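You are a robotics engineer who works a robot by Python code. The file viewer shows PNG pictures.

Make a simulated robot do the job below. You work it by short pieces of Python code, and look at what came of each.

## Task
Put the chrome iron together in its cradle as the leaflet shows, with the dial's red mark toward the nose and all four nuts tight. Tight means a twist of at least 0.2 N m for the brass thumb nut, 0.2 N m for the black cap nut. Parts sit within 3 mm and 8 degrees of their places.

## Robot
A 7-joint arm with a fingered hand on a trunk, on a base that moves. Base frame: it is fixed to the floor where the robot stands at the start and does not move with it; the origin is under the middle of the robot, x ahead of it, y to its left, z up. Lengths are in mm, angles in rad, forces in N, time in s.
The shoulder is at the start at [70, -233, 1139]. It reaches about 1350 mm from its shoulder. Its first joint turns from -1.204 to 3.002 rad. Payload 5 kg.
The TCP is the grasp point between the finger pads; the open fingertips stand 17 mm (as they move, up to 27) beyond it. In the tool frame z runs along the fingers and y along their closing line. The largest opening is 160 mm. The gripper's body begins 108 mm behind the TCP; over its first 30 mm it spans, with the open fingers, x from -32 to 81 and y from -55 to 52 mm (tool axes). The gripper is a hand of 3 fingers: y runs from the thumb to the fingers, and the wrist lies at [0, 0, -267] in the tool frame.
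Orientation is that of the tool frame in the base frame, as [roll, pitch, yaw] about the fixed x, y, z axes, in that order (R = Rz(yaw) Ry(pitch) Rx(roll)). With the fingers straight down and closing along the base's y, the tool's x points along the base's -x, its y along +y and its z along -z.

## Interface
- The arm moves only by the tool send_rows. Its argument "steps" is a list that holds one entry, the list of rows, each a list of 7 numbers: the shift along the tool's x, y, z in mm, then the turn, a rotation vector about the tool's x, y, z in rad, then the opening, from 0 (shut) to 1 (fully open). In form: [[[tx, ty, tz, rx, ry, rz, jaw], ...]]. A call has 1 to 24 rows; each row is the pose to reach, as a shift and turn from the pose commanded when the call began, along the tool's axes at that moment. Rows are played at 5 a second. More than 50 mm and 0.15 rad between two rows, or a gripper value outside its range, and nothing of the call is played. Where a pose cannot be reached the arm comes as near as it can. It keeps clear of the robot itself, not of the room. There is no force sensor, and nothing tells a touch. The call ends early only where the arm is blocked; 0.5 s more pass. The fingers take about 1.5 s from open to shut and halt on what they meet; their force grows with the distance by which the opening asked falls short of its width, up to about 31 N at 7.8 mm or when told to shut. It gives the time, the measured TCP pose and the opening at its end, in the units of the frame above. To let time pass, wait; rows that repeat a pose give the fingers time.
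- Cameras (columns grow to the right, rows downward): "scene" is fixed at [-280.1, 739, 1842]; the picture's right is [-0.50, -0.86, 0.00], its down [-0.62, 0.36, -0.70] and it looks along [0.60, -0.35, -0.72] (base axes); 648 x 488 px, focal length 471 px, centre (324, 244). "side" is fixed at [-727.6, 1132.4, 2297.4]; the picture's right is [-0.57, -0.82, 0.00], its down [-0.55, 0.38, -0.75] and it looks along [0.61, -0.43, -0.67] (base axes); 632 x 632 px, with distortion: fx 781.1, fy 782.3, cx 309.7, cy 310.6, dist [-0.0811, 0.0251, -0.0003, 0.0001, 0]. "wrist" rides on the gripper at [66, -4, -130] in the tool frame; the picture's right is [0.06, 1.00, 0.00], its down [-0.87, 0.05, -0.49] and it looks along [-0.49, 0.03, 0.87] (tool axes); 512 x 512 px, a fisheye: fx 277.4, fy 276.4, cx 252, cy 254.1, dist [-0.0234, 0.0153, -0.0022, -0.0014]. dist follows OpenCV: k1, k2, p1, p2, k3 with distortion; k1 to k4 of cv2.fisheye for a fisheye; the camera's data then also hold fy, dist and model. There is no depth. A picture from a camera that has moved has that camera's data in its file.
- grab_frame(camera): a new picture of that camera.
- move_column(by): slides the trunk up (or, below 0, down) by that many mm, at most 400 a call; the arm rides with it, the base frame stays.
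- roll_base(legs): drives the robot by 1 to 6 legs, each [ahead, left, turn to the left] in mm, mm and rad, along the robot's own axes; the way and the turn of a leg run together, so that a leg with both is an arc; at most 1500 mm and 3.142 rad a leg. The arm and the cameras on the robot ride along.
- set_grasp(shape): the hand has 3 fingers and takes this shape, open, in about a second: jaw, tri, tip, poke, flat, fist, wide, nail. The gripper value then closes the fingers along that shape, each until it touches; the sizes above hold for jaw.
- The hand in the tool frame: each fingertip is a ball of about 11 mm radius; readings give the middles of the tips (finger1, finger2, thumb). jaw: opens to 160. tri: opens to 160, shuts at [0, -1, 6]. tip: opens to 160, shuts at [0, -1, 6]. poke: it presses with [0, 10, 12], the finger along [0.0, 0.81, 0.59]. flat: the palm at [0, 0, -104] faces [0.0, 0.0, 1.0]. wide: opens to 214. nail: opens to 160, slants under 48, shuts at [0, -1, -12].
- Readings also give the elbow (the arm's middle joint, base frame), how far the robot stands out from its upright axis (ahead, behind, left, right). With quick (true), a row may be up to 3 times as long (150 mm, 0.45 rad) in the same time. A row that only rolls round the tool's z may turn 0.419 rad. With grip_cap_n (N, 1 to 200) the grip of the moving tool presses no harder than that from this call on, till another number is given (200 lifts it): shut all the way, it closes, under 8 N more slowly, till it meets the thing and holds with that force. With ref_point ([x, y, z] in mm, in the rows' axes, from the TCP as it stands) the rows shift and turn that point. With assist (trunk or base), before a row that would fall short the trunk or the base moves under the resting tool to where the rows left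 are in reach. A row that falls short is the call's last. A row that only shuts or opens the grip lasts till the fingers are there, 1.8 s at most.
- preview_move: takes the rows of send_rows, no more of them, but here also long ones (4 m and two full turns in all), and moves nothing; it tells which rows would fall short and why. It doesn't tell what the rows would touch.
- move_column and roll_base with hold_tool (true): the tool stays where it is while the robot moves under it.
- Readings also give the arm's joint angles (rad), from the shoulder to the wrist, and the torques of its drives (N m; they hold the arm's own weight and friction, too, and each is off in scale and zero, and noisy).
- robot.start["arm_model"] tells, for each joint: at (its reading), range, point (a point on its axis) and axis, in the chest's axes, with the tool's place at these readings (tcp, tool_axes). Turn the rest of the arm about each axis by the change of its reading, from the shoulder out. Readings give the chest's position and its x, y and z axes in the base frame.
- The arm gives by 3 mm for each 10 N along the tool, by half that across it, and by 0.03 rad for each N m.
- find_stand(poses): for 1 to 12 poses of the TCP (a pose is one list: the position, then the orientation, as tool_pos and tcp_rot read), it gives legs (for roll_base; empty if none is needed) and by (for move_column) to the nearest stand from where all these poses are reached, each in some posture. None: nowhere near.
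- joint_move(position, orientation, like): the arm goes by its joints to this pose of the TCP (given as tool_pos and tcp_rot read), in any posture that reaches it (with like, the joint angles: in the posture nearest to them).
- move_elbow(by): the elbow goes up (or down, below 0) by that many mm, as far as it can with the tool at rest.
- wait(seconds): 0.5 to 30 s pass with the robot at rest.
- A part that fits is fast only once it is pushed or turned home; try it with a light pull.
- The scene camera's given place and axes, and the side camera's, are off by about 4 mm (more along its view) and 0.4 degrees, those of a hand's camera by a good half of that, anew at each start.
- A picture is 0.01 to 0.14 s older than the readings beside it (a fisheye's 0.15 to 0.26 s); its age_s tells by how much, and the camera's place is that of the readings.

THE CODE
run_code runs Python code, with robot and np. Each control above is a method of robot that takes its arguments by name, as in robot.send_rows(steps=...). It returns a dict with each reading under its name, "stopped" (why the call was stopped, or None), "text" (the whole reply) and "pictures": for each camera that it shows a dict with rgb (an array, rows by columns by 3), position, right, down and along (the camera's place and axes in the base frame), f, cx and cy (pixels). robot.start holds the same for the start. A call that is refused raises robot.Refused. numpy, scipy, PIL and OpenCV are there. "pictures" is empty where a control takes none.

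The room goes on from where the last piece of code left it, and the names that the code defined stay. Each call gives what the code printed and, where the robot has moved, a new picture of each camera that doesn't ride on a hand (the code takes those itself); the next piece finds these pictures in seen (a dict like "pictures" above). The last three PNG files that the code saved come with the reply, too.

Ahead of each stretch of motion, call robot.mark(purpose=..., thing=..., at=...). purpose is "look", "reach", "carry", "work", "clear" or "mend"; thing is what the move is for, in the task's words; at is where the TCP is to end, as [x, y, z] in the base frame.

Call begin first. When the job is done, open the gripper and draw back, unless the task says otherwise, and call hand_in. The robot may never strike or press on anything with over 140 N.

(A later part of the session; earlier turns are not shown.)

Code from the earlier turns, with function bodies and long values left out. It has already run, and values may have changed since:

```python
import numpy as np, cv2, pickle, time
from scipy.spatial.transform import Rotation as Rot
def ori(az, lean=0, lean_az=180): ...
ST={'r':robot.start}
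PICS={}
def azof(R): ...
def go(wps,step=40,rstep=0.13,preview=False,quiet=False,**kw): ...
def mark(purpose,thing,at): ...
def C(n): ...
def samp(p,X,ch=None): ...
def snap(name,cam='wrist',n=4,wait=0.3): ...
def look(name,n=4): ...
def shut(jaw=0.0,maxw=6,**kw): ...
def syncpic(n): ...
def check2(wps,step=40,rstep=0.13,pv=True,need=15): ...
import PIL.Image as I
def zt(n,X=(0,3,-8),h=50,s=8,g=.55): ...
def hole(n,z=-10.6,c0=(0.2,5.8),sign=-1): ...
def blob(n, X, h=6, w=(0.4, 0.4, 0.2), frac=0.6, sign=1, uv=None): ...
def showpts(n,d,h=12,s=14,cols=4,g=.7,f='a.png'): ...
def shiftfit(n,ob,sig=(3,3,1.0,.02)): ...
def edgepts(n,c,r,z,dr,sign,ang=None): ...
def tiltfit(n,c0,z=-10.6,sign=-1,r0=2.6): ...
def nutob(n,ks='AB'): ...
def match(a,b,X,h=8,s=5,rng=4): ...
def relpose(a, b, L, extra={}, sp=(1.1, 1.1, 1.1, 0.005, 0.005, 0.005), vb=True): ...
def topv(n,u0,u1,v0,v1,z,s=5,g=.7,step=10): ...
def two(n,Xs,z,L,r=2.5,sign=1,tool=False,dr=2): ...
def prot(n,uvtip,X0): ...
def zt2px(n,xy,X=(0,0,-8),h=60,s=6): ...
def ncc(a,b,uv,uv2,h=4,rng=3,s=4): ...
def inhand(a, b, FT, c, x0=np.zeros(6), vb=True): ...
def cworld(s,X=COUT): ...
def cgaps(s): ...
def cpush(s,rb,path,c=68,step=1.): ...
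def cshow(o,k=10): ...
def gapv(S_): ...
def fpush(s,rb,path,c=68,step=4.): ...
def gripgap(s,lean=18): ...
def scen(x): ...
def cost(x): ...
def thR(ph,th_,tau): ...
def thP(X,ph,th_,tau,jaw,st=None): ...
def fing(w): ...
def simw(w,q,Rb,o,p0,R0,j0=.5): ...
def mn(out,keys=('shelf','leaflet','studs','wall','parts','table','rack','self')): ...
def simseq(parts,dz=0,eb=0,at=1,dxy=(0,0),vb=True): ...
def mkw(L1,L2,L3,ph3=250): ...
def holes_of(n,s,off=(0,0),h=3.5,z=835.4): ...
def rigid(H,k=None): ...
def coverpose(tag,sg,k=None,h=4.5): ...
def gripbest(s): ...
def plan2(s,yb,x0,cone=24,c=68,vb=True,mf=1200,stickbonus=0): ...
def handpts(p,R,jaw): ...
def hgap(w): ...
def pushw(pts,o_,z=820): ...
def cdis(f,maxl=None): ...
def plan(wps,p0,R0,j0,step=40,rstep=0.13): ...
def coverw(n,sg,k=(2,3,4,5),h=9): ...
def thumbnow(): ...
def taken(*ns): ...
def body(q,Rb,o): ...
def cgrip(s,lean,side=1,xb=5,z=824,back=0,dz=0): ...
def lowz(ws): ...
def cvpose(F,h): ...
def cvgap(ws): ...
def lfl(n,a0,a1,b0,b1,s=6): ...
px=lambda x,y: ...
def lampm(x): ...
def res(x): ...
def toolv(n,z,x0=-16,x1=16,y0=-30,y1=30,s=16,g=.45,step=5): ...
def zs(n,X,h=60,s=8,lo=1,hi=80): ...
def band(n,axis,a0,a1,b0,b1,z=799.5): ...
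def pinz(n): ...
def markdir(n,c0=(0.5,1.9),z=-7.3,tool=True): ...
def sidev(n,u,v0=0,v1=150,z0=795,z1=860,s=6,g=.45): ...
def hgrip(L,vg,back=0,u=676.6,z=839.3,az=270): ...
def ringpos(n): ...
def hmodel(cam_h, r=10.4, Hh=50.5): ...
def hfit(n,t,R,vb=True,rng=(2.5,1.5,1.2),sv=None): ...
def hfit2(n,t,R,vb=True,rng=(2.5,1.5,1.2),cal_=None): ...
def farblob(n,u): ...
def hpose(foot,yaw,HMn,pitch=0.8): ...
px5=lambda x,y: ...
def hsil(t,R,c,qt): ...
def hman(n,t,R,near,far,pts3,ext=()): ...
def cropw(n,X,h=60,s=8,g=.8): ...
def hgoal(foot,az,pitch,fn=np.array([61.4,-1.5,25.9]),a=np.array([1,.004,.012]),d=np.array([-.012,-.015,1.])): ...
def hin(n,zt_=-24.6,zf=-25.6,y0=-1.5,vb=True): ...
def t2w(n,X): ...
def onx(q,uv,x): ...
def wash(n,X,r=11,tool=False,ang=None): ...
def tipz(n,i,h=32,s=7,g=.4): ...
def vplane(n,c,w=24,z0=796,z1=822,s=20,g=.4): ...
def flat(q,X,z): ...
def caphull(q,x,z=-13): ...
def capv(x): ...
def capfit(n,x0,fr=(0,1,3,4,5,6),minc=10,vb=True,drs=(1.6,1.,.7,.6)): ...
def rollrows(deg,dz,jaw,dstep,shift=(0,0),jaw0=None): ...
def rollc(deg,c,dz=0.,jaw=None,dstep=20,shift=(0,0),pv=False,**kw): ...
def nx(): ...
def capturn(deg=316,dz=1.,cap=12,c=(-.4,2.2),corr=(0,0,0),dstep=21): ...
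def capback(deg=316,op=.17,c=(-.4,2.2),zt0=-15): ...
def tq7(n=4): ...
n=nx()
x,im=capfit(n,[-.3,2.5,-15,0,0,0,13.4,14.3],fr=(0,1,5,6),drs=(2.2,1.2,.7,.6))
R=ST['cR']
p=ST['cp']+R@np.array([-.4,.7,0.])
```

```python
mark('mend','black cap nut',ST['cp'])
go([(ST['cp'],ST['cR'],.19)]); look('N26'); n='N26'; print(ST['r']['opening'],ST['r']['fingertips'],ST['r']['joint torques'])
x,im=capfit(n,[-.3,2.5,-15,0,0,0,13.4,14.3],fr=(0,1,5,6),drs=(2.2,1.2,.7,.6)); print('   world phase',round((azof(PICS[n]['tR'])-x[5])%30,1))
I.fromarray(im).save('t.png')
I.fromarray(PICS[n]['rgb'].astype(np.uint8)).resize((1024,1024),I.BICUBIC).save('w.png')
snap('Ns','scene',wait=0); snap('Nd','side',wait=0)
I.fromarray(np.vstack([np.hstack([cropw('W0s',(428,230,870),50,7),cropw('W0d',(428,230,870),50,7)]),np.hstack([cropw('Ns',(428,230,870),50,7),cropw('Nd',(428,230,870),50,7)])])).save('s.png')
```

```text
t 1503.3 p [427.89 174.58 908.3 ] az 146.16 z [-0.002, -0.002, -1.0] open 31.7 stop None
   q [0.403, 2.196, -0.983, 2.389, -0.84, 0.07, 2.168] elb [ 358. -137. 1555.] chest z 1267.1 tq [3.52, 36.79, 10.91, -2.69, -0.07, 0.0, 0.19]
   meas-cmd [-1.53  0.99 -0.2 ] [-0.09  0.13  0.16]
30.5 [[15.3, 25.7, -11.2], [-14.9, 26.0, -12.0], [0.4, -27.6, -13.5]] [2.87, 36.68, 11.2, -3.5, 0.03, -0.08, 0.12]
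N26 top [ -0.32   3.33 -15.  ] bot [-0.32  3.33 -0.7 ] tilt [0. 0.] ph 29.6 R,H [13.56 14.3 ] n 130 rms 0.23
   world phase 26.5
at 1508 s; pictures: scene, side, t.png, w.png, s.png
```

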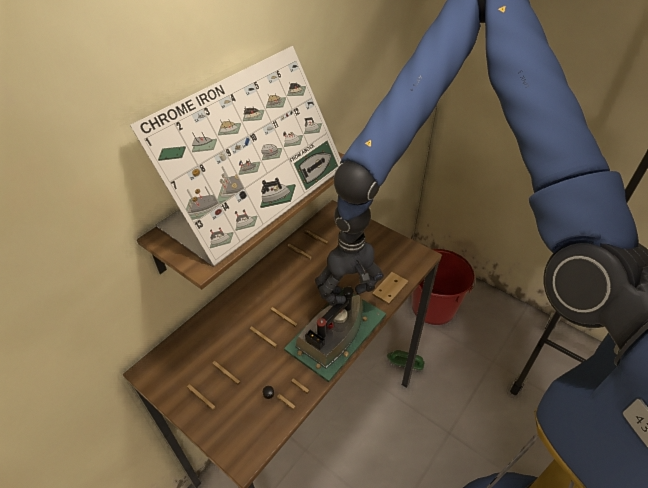

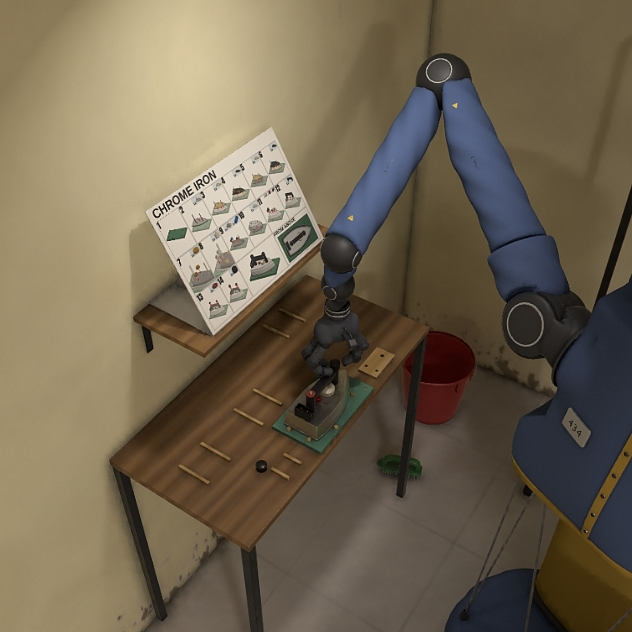

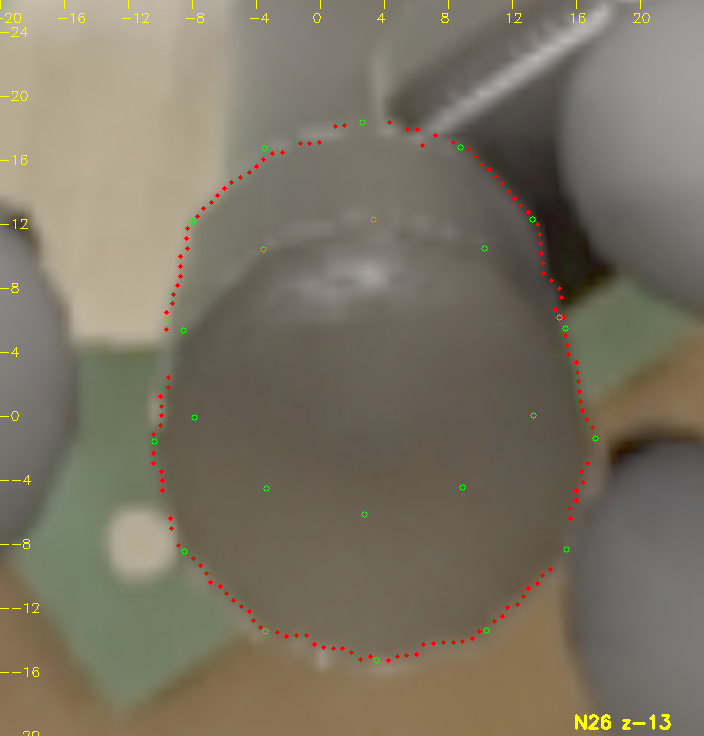

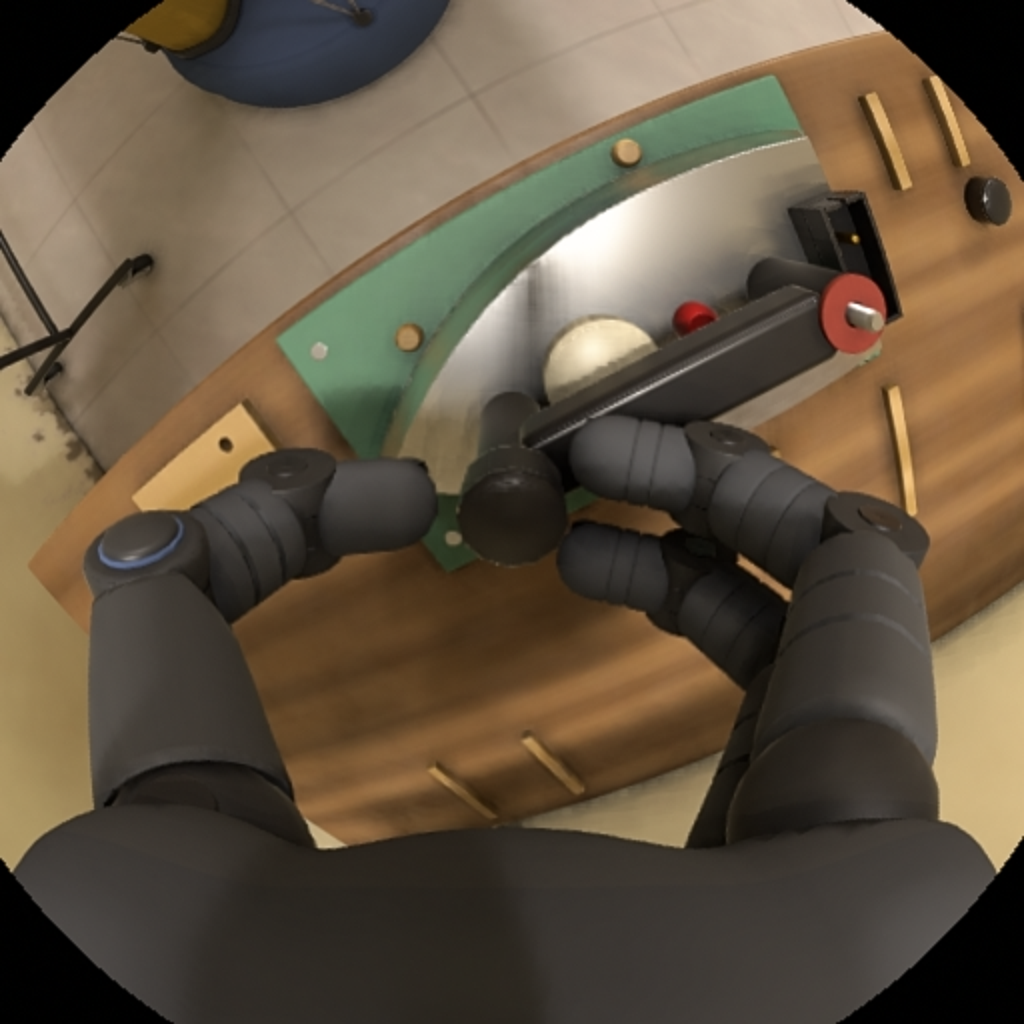

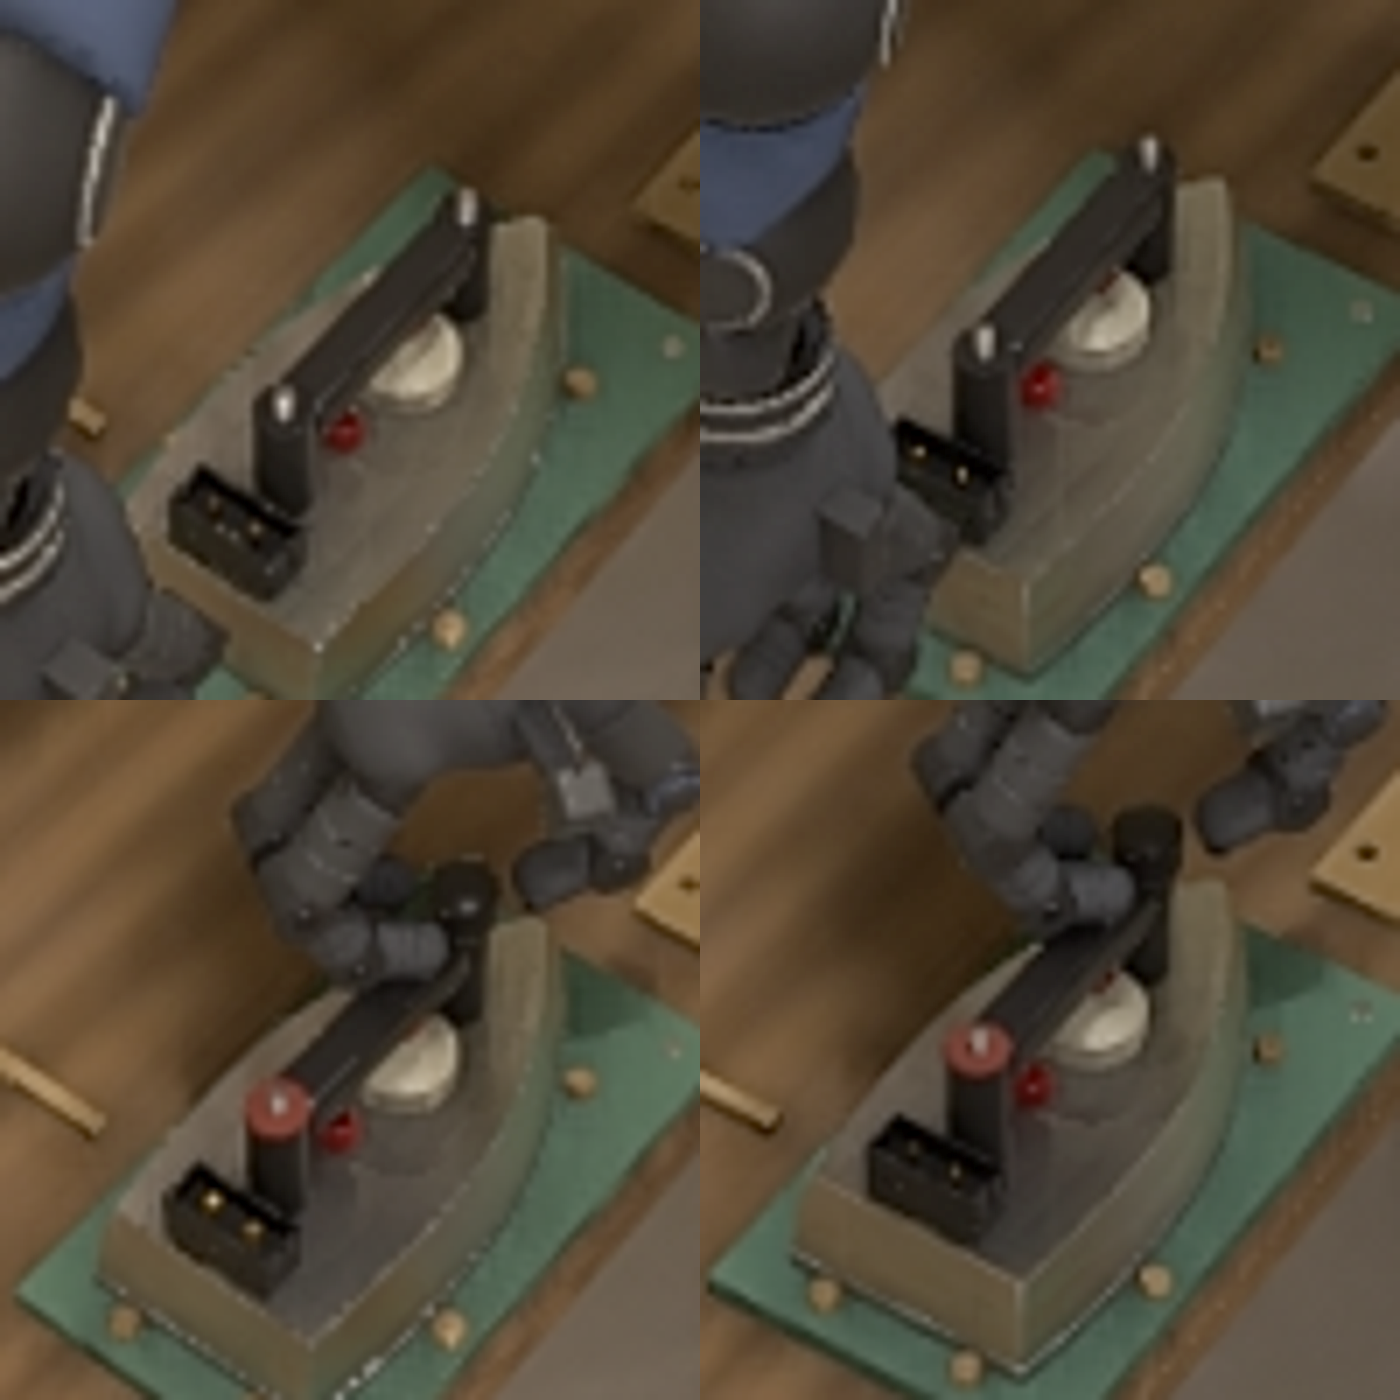

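```python
LK=[(372.2,114,810,6),(482,113.7,810,6),(357,99,810,6),(499,99,810,6),(388.9,151.6,815,7),(365,267,815,6),(357,348,810,6),(524,273,805,7),(614,273,805,8),(524,353,805,7),(428,449.3,805.5,6),(380,449.3,805.5,6),(380,399.4,805.5,6),(451,458,812,16),(425,61,807.7,7),(369,61,807.7,7)]
for n in ('N10','N21','N22b','N23','N26'):
    try:
        f=relpose('H13',n,LK,vb=False); g=lambda X:t2w(n,f(X)); off=g([428,230,900])-np.array([428,230,900])
        c=wash(n,np.array([427.5,281,909.])+off)[0]; print('     in H13 frame',(c-off).round(2))
    except Exception as e: print(n,e)
I.fromarray(np.hstack([topv('N23',345,440,90,360,812,s=4,g=.6),topv('N26',345,440,90,360,812,s=4,g=.6),topv('N10',345,440,90,360,812,s=4,g=.6)])).save('t.png')
```

```text
N10 rim [429.76 280.58 910.28] 11.52 0.16 hole [430.16 281.26 910.28] 3.19 0.12
     in H13 frame [429.49 279.55 909.  ]
N21 rim [428.11 279.6  909.  ] 11.39 0.08 hole [427.13 280.84 909.  ] 3.51 0.17
     in H13 frame [428.76 277.81 909.  ]
N22b rim [429.28 281.24 909.91] 11.52 0.14 hole [429.49 282.24 909.91] 3.35 0.13
     in H13 frame [430.17 279.28 909.  ]
N23 rim [424.3  281.75 909.11] 10.86 0.15 hole [425.3  280.81 909.11] 3.67 0.18
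     in H13 frame [425.46 280.12 909.  ]
N26 rim [428.47 282.33 909.43] 11.61 0.19 hole [429.13 283.15 909.43] 3.12 0.13
     in H13 frame [429.38 279.64 909.  ]
at 1508 s; pictures: t.png
```

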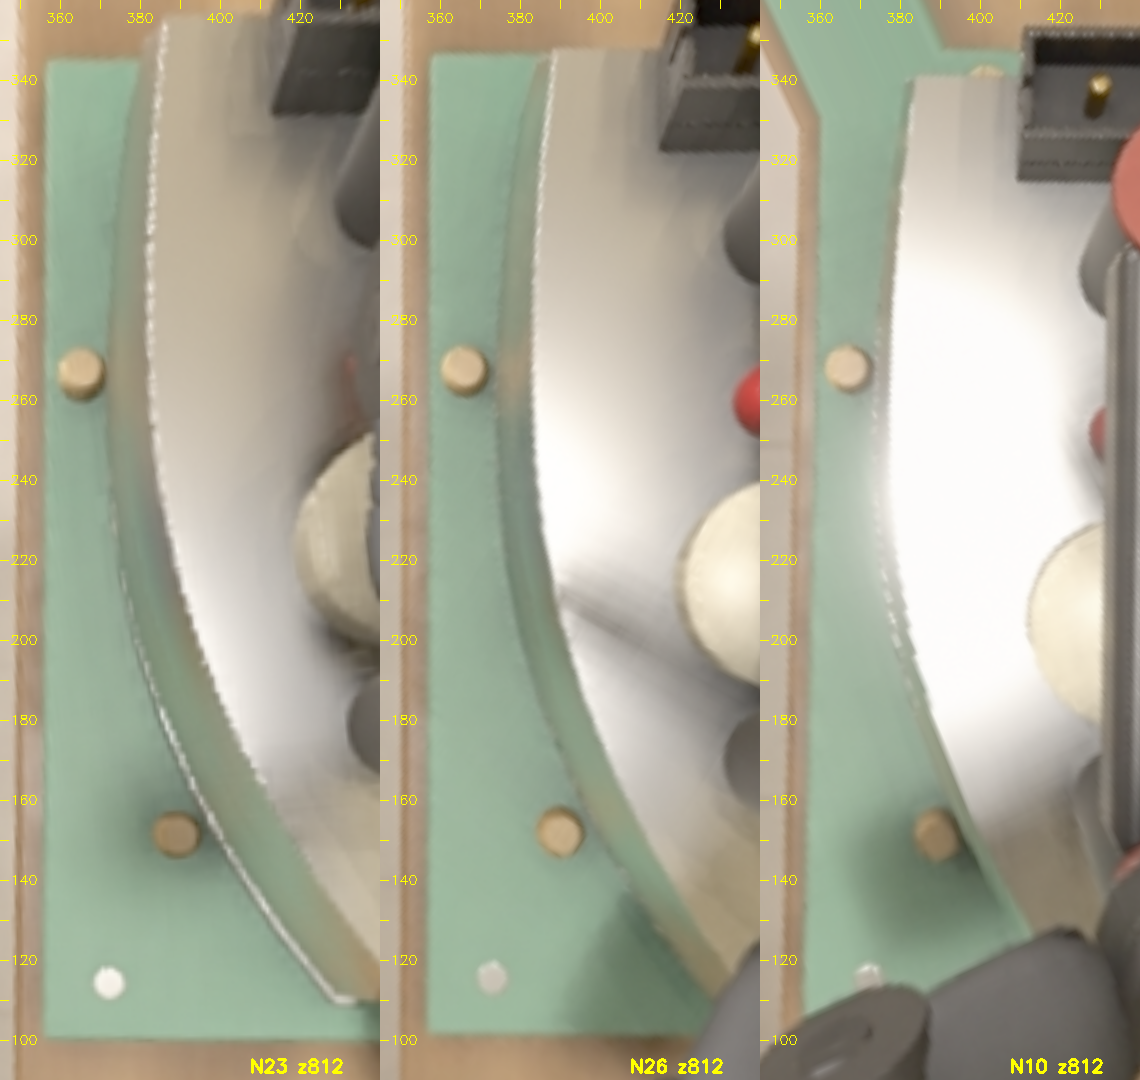

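```python
p0,R0=ST['cp'].copy(),ST['cR'].copy(); a0=azof(R0); print(a0,R0[:,2])
def rolled(R,deg): return R@Rot.from_rotvec([0,0,np.radians(deg)]).as_matrix()
CB=np.array([451.2,458.,813.5]); Rg=ori(62.); tgt=CB-Rg@np.array([0,2.4,0]); tgt[2]=868
tot=(62-a0)%360
wps=[(p0+[0,0,30],R0,.19,15),(np.array([430,225,952.]),rolled(R0,-tot*.25),.19,25),(np.array([436,310,952.]),rolled(R0,-tot*.55),.19,25),(np.array([444,400,940.]),rolled(R0,-tot*.85),.19,25),(np.array([448,445,900.]),rolled(R0,-tot),.19,25),(tgt,Rg,.19,20)]
if check2(wps,rstep=.33):
    mark('clear','black cap nut',p0+[0,0,30]); go(wps[:1],quiet=True); snap('N27',wait=0)
    mark('reach','black cap nut',[tgt[0],tgt[1],800])
    go(wps[1:],rstep=.33); look('N28')
    print(ST['r']['opening'],ST['r']['fingertips'])
    I.fromarray(PICS['N28']['rgb'].astype(np.uint8)).resize((1024,1024),I.BICUBIC).save('w.png')
    I.fromarray(topv('N28',415,480,430,485,813.5,s=14,g=.5,step=5)).save('t.png')
    snap('Ns','scene',wait=0); snap('Nd','side',wait=0)
    I.fromarray(np.vstack([np.hstack([cropw('W0s',(428,230,870),50,7),cropw('W0d',(428,230,870),50,7)]),np.hstack([cropw('Ns',(428,230,870),50,7),cropw('Nd',(428,230,870),50,7)])])).save('s.png')
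```

```text
145.99999999999997 [ 0.  0. -1.]
sim q [-0.56  2.23 -0.02  2.12 -0.73  0.16 -2.26] elb [ 463.  160. 1535.] err 0.0 {'shelf': 31, 'studs': 87, 'leaflet': 42} margin 0.12 j4
21 rows: every row is in reach
Traceback (most recent call last):
  File "code651", line 9, in <module>
    go(wps[1:],rstep=.33); look('N28')
    ~~^^^^^^^^^^^^^^^^^^^
Refused: row 1 steps farther than a row can; nothing moved
at 1513 s; pictures: scene, side
```

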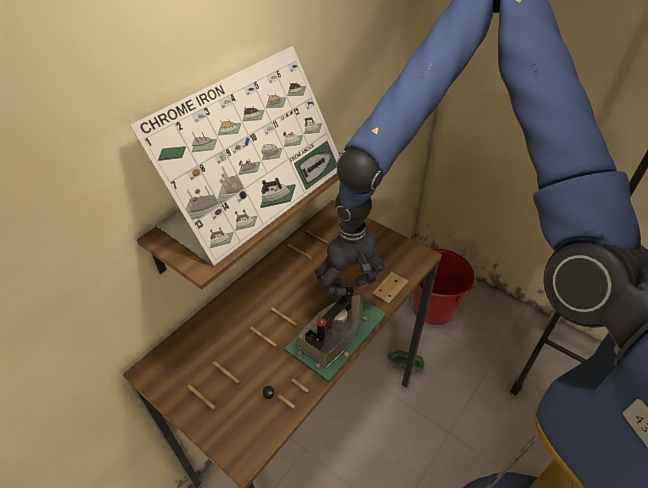

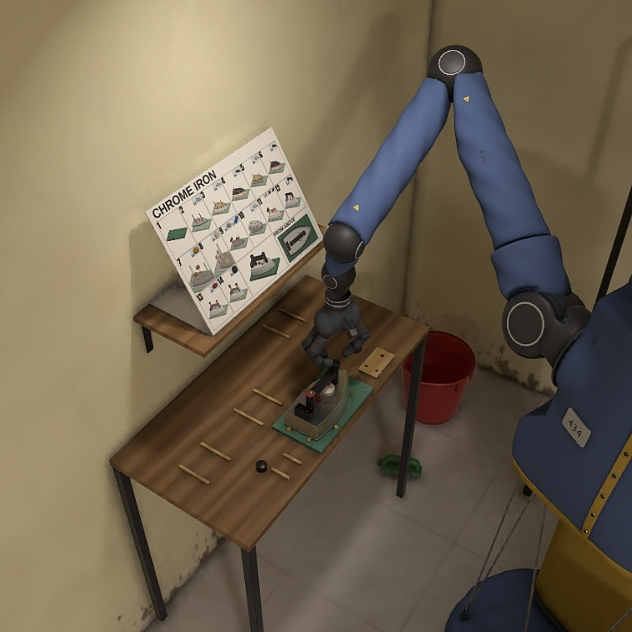

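```python
go(wps[1:],rstep=.147); look('N28')
print(ST['r']['opening'],ST['r']['fingertips'])
I.fromarray(PICS['N28']['rgb'].astype(np.uint8)).resize((1024,1024),I.BICUBIC).save('w.png')
I.fromarray(topv('N28',415,480,430,485,813.5,s=14,g=.5,step=5)).save('t.png')
snap('Ns','scene',wait=0); snap('Nd','side',wait=0)
I.fromarray(np.vstack([np.hstack([cropw('W0s',(428,230,870),50,7),cropw('W0d',(428,230,870),50,7)]),np.hstack([cropw('Ns',(428,230,870),50,7),cropw('Nd',(428,230,870),50,7)])])).save('s.png')
```

```text
t 1520.8 p [447.01 459.76 867.8 ] az 62.05 z [-0.001, -0.004, -1.0] open 30.5 stop None
   q [-0.565, 2.234, -0.017, 2.128, -0.731, 0.152, -2.251] elb [ 458.  166. 1539.] chest z 1268.6 tq [30.73, 29.38, 11.83, -4.11, 0.0, -0.1, 0.2]
   meas-cmd [-2.07  0.64 -0.2 ] [-0.22  0.08  0.05]
30.5 [[15.3, 25.7, -11.2], [-14.9, 26.0, -12.0], [0.4, -27.6, -13.5]]
at 1521 s; pictures: scene, side, w.png, t.png, s.png
```

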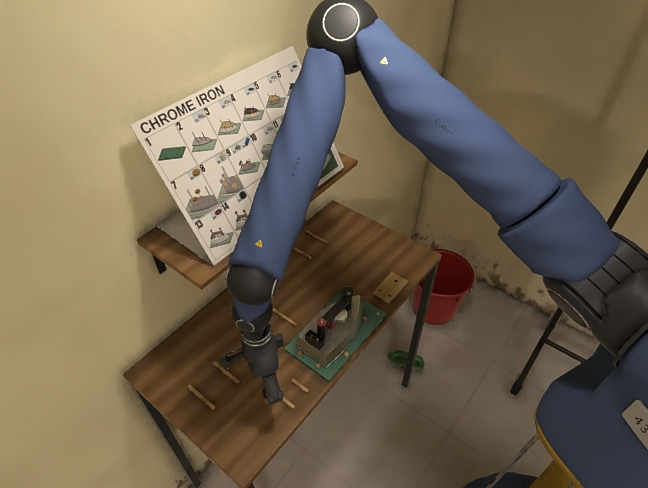

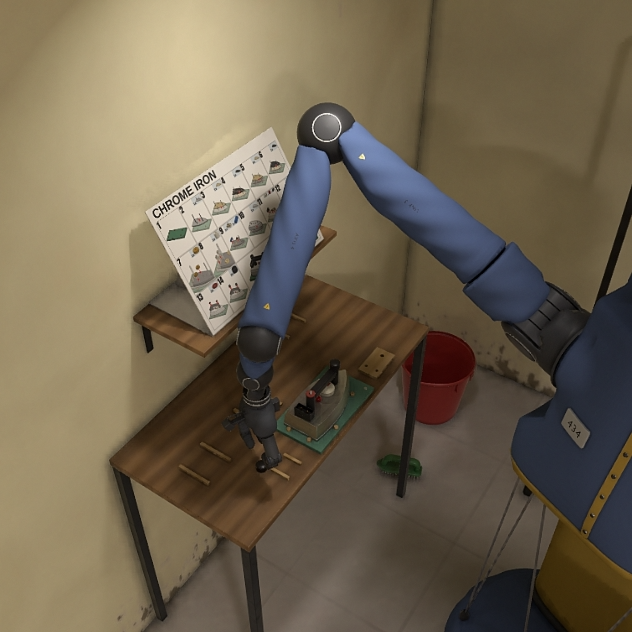

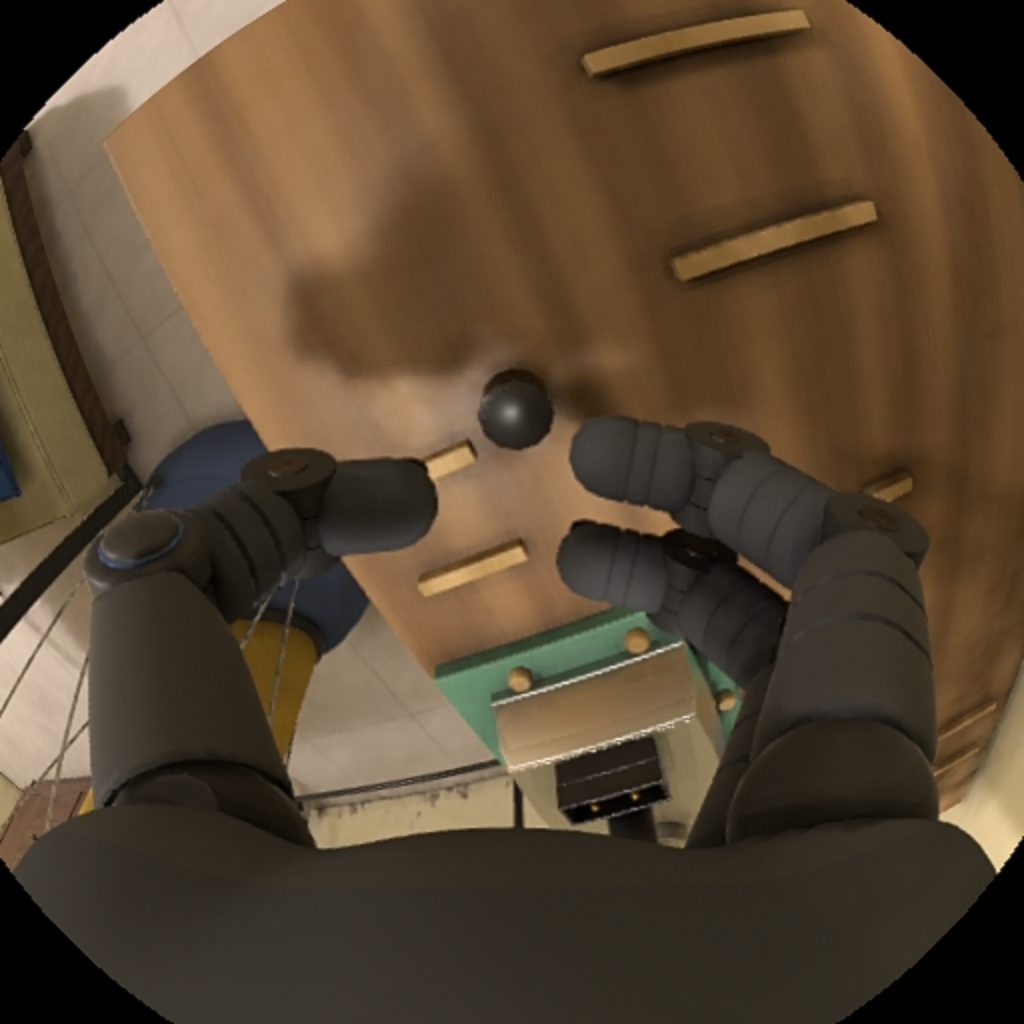

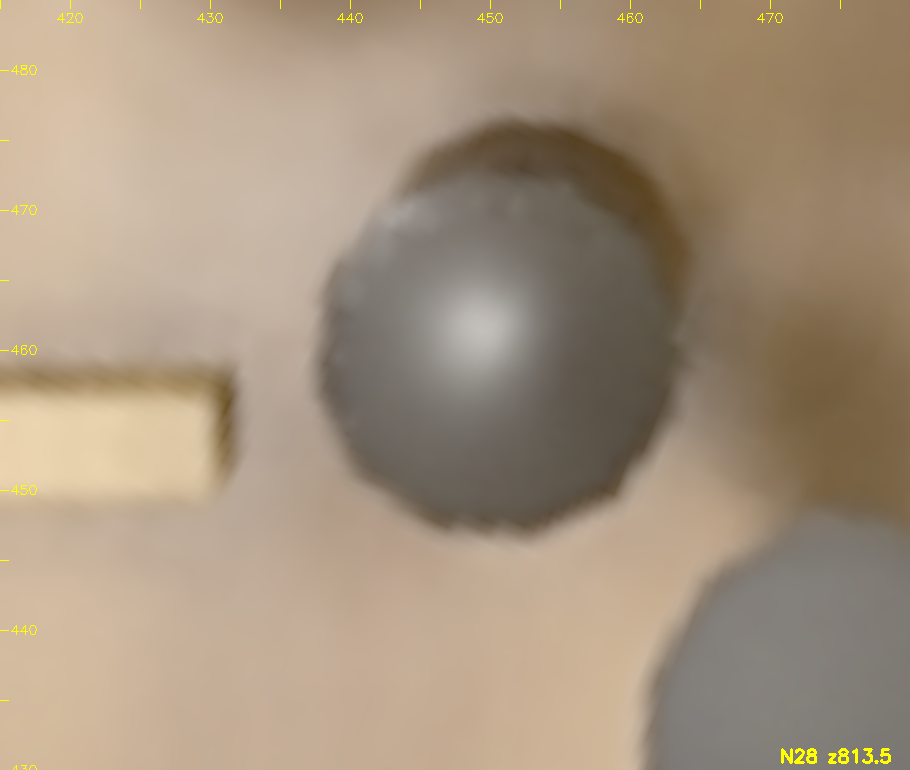

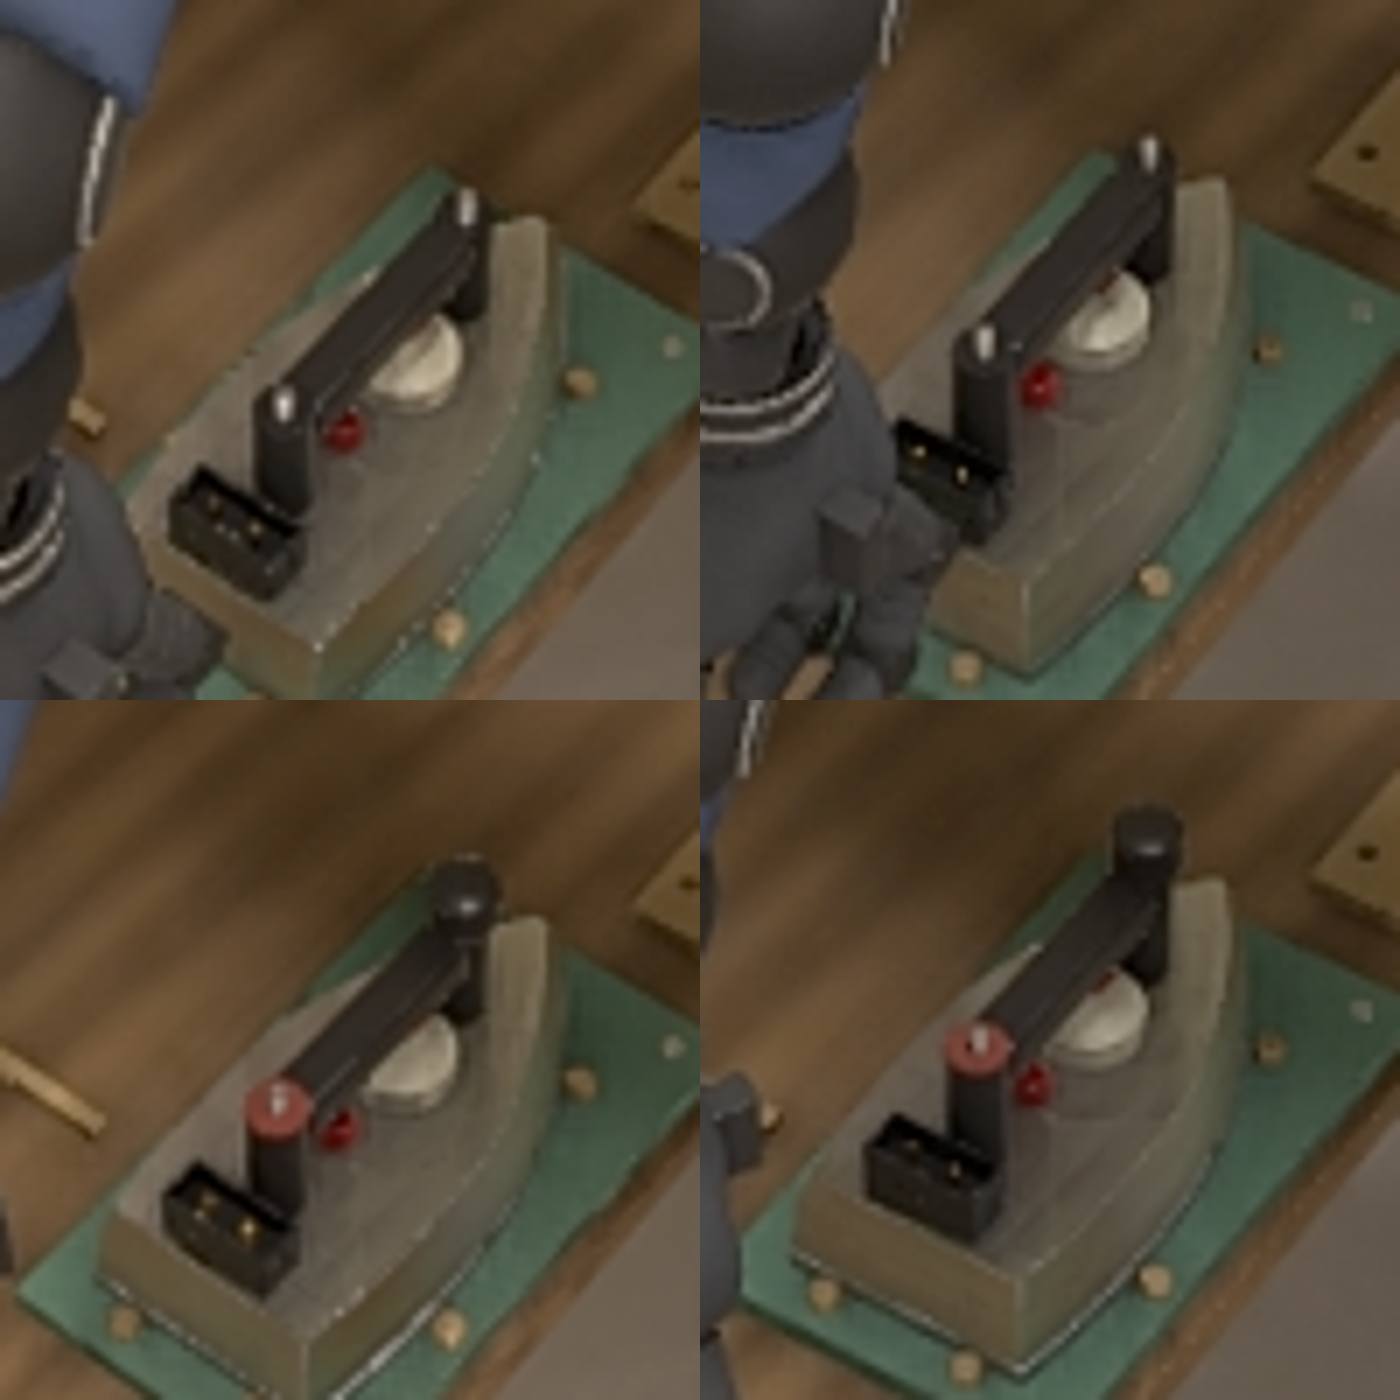

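```python
def rearv(n,v=327.5,u0=360,u1=500,z0=795,z1=890,s=7,g=.6):
    U_,Z_=np.meshgrid(np.arange(u0,u1,1/s),np.arange(z1,z0,-1/s)); o=samp(C(n),np.dstack([U_,U_*0+v,Z_])); im=np.ascontiguousarray(np.clip(255*(np.clip(o,0,255)/255.)**g,0,255).astype(np.uint8))
    for z in range(z0,z1,5):
        y=int((z1-z)*s); cv2.line(im,(0,y),(10,y),(255,255,0),1); cv2.putText(im,str(z),(12,y+4),0,.4,(255,255,0),1)
    for u in range(u0,u1,10):
        x=int((u-u0)*s); cv2.line(im,(x,0),(x,10),(255,255,0),1); cv2.putText(im,str(u),(x-12,22),0,.4,(255,255,0),1)
    cv2.putText(im,n,(im.shape[1]-70,im.shape[0]-10),0,.6,(255,255,0),2); return im
I.fromarray(np.vstack([rearv('W17'),rearv('N28')])).save('a.png')
I.fromarray(np.vstack([rearv('W6'),rearv('W0')])).save('b.png')
```

```text
at 1521 s; pictures: a.png, b.png
```

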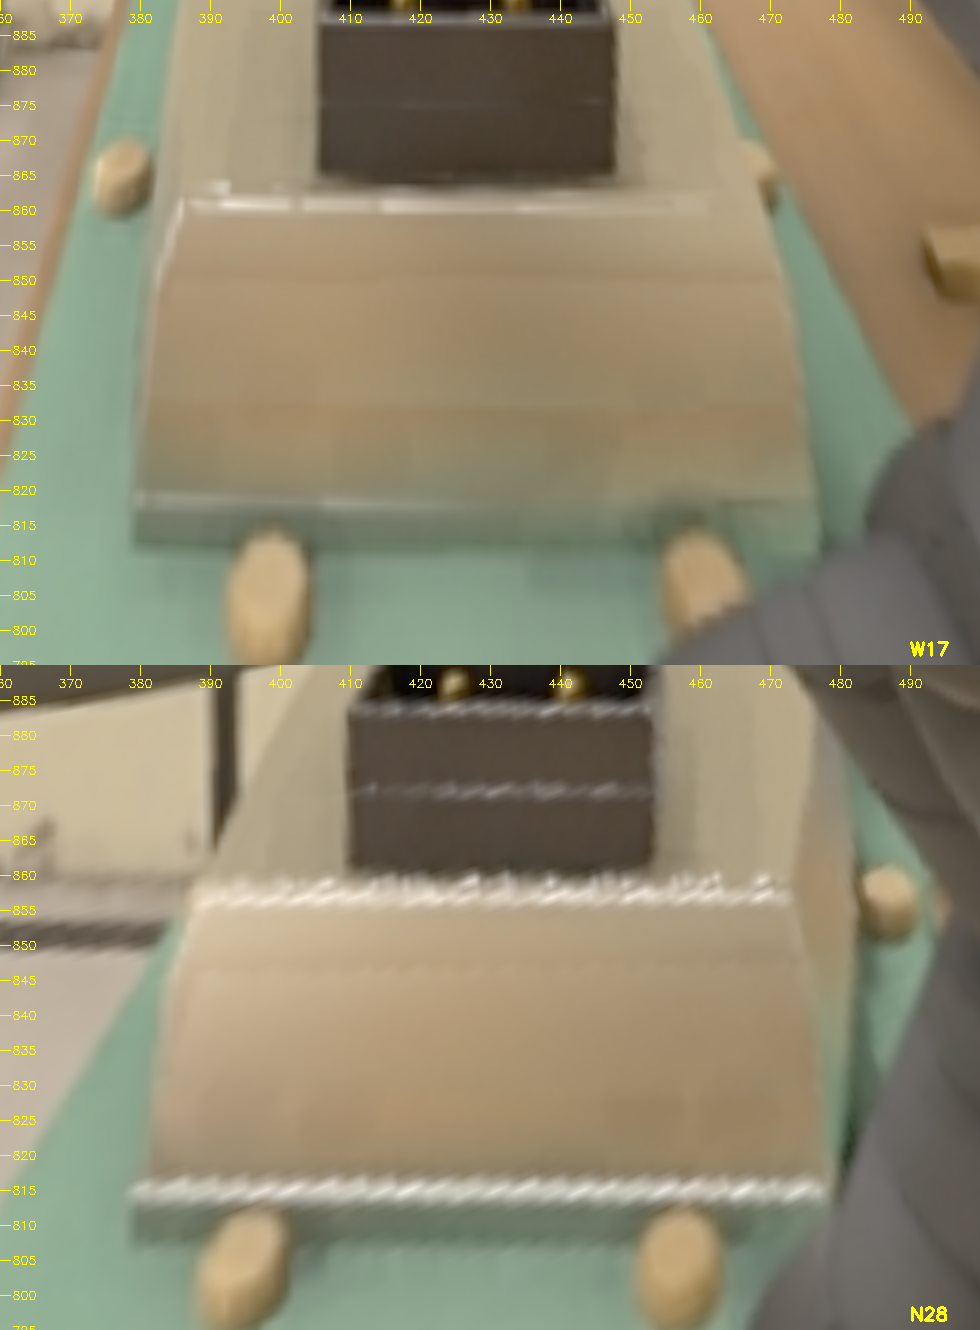

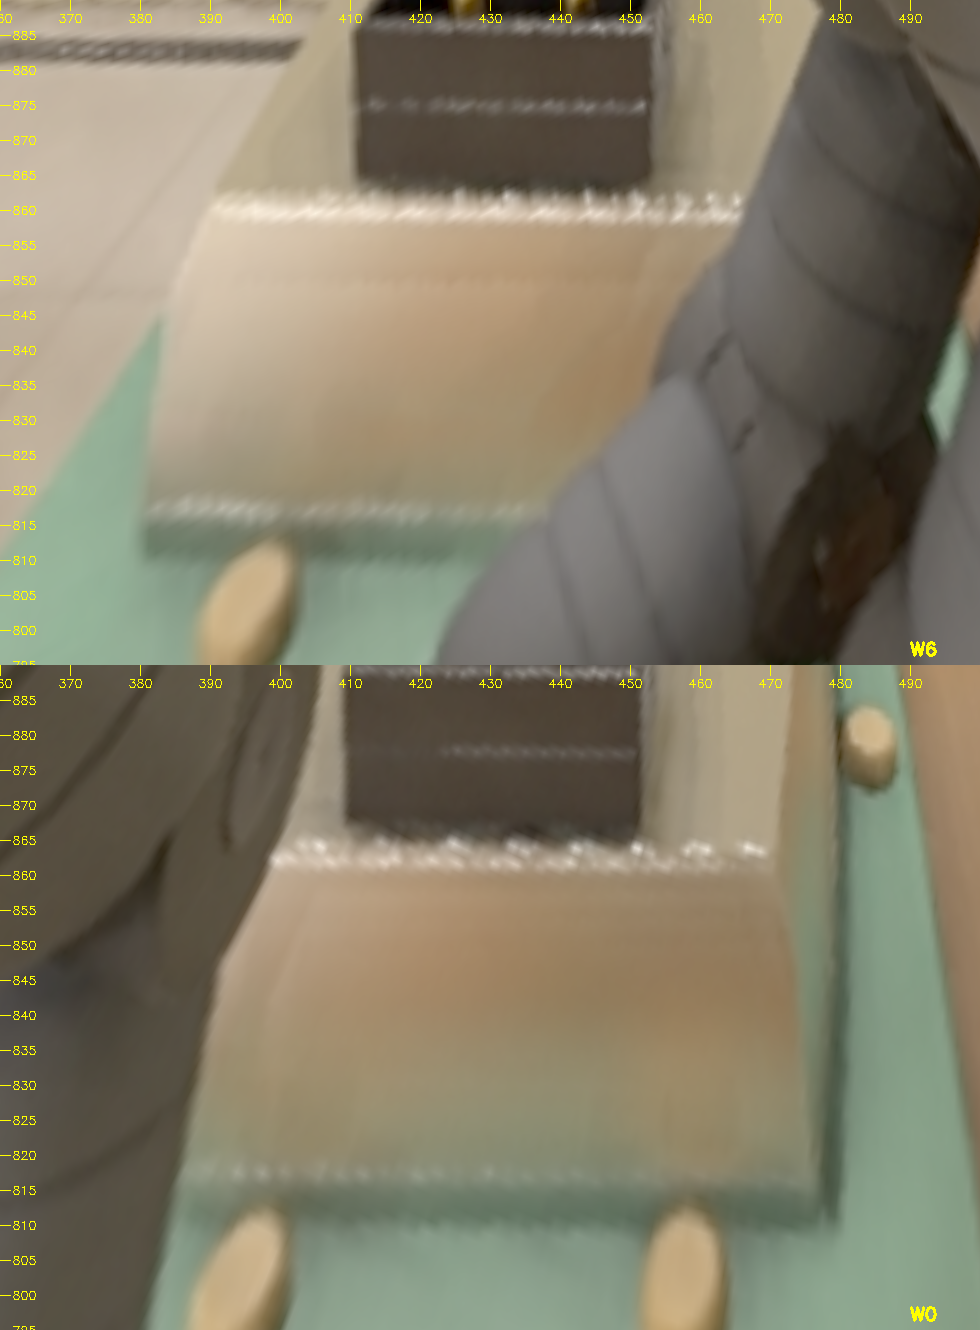

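```python
syncpic('N28'); R=ori(62.); CB=np.array([450.8,460.,813.5])
p=CB-R@np.array([0,2.4,0]); p[2]=804
go([(p+[0,0,18],R,.18,24),(p,R,.18,9)]); look('N29')
LN2=[(450.8,460,813.5,14),(429,450.8,805.5,6),(429,401,805.5,6),(380,401,805.5,6),(524,486,805,10),(614,486,805,10),(524,565,805,8),(614,565,805,8)]
f=relpose('N28','N29',LN2); c=f(CB); print(c)
x,im=capfit('N29',[*c,0,0,0,13.4,14.3],fr=(0,1,5,6),drs=(2.2,1.2,.7,.6)); I.fromarray(im).save('t.png')
```

```text
t 1522.4 p [448.87 460.12 806.3 ] az 62.05 z [0.001, -0.002, -1.0] open 29.7 stop None
   q [-0.71, 2.215, 0.021, 2.089, -0.674, 0.072, -2.262] elb [ 477.  190. 1499.] chest z 1268.6 tq [33.1, 27.12, 10.62, -3.38, -0.08, -0.06, 0.2]
   meas-cmd [ 0.19 -1.01  2.3 ] [-0.09 -0.05  0.05]
dp [-1.96  0.61  1.64] [ 0.1   0.11 -0.01] res [[0.0, 0.3], [-0.2, 0.0], [-0.1, -0.0], [-0.0, -0.1], [0.3, -0.1], [-0.1, -0.2], [0.1, 0.1]] [0.61, 0.88, 0.95, 0.99, 0.97, 0.98, 0.81]
[ 0.59  2.84 -7.96]
N29 top [ 0.25  2.87 -7.96] bot [0.25 2.87 6.34] tilt [0. 0.] ph 21.8 R,H [13.37 14.3 ] n 130 rms 0.17
at 1523 s; pictures: scene, side, t.png
```

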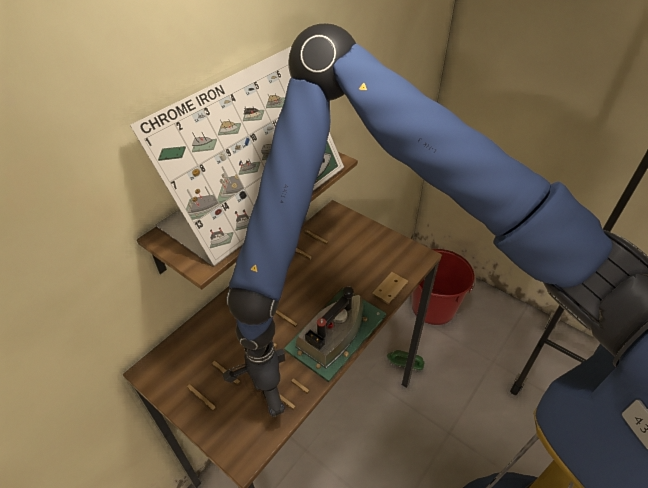

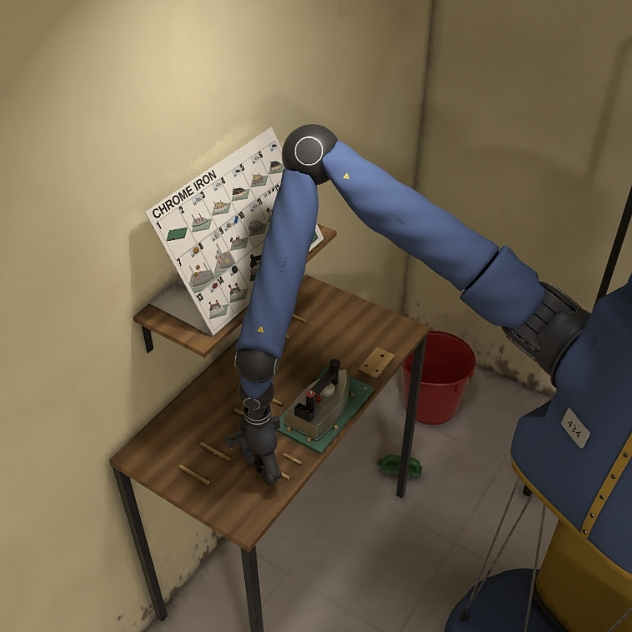

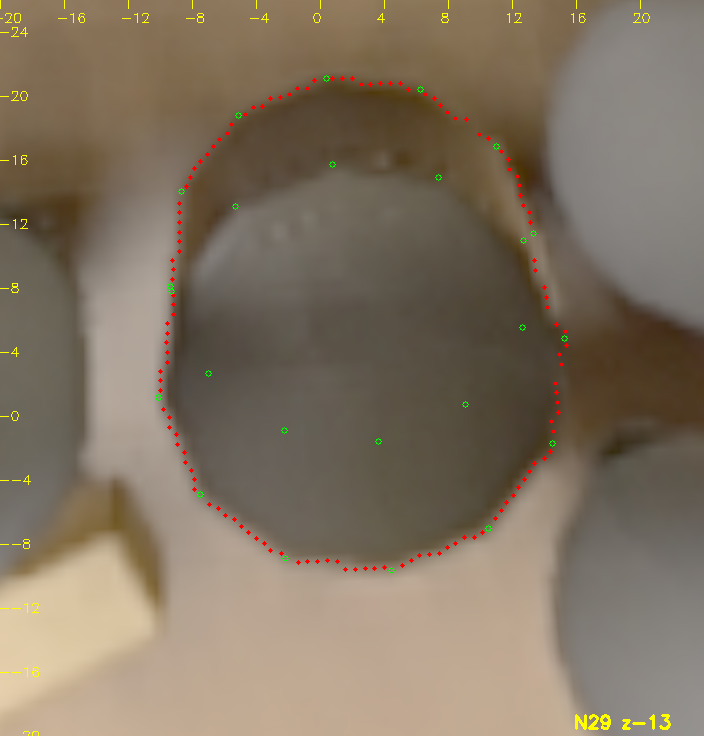

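```python
R=ST['cR']; p=ST['cp']+R@np.array([.4,.4,0])+[0,0,-5.3]
go([(p,R,.16,5)],quiet=True); print(ST['r']['fingertips'],ST['r']['joint torques'])
shut(0.,grip_cap_n=7); snap('N30',wait=0)
mark('carry','black cap nut',[429,281,915])
go([(p+[0,0,5],R,0.,5),(p+[0,0,18],R,0.,7)]); snap('N31',wait=0); print(ST['r']['opening'],ST['r']['fingertips'])
xa,ia=capfit('N30',[-.3,2.4,-13.7,0,0,0,13.4,14.3]); xb,ib=capfit('N31',[-.3,2.4,-13.7,0,0,0,13.4,14.3]); I.fromarray(np.hstack([ia,ib])).save('t.png')
```

```text
[[15.8, 20.6, -13.6], [-15.0, 21.3, -13.1], [0.1, -22.8, -14.2]] [33.36, 26.74, 10.88, -2.81, -0.01, -0.16, 0.16]
   shut [18.8, 18.2, 18.2] [[15.1, 17.2, -12.3], [-15.5, 18.9, -12.8], [0.2, -20.7, -13.5]] tq [33.16, 27.3, 10.95, -3.61, -0.16, -0.04, 0.11]
t 1527.0 p [451.36 459.9  817.5 ] az 62.05 z [0.002, 0.0, -1.0] open 18.2 stop None
   q [-0.679, 2.215, 0.009, 2.093, -0.686, 0.087, -2.265] elb [ 473.  183. 1509.] chest z 1268.6 tq [32.47, 28.2, 11.73, -3.35, -0.08, 0.03, 0.12]
   meas-cmd [ 2.14 -1.39  0.8 ] [ 0.01 -0.11  0.05]
18.2 [[15.1, 17.2, -12.3], [-15.5, 18.9, -12.8], [0.2, -20.7, -13.5]]
N30 top [ -0.03   3.13 -13.7 ] bot [-0.31  2.47  0.58] tilt [-1.1 -2.7] ph 23.1 R,H [13.49 14.3 ] n 75 rms 0.13
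N31 top [ -0.87   3.03 -13.7 ] bot [0.2  3.01 0.56] tilt [ 4.3 -0.1] ph 22.2 R,H [13.5 14.3] n 75 rms 0.14
at 1527 s; pictures: scene, side, t.png
```

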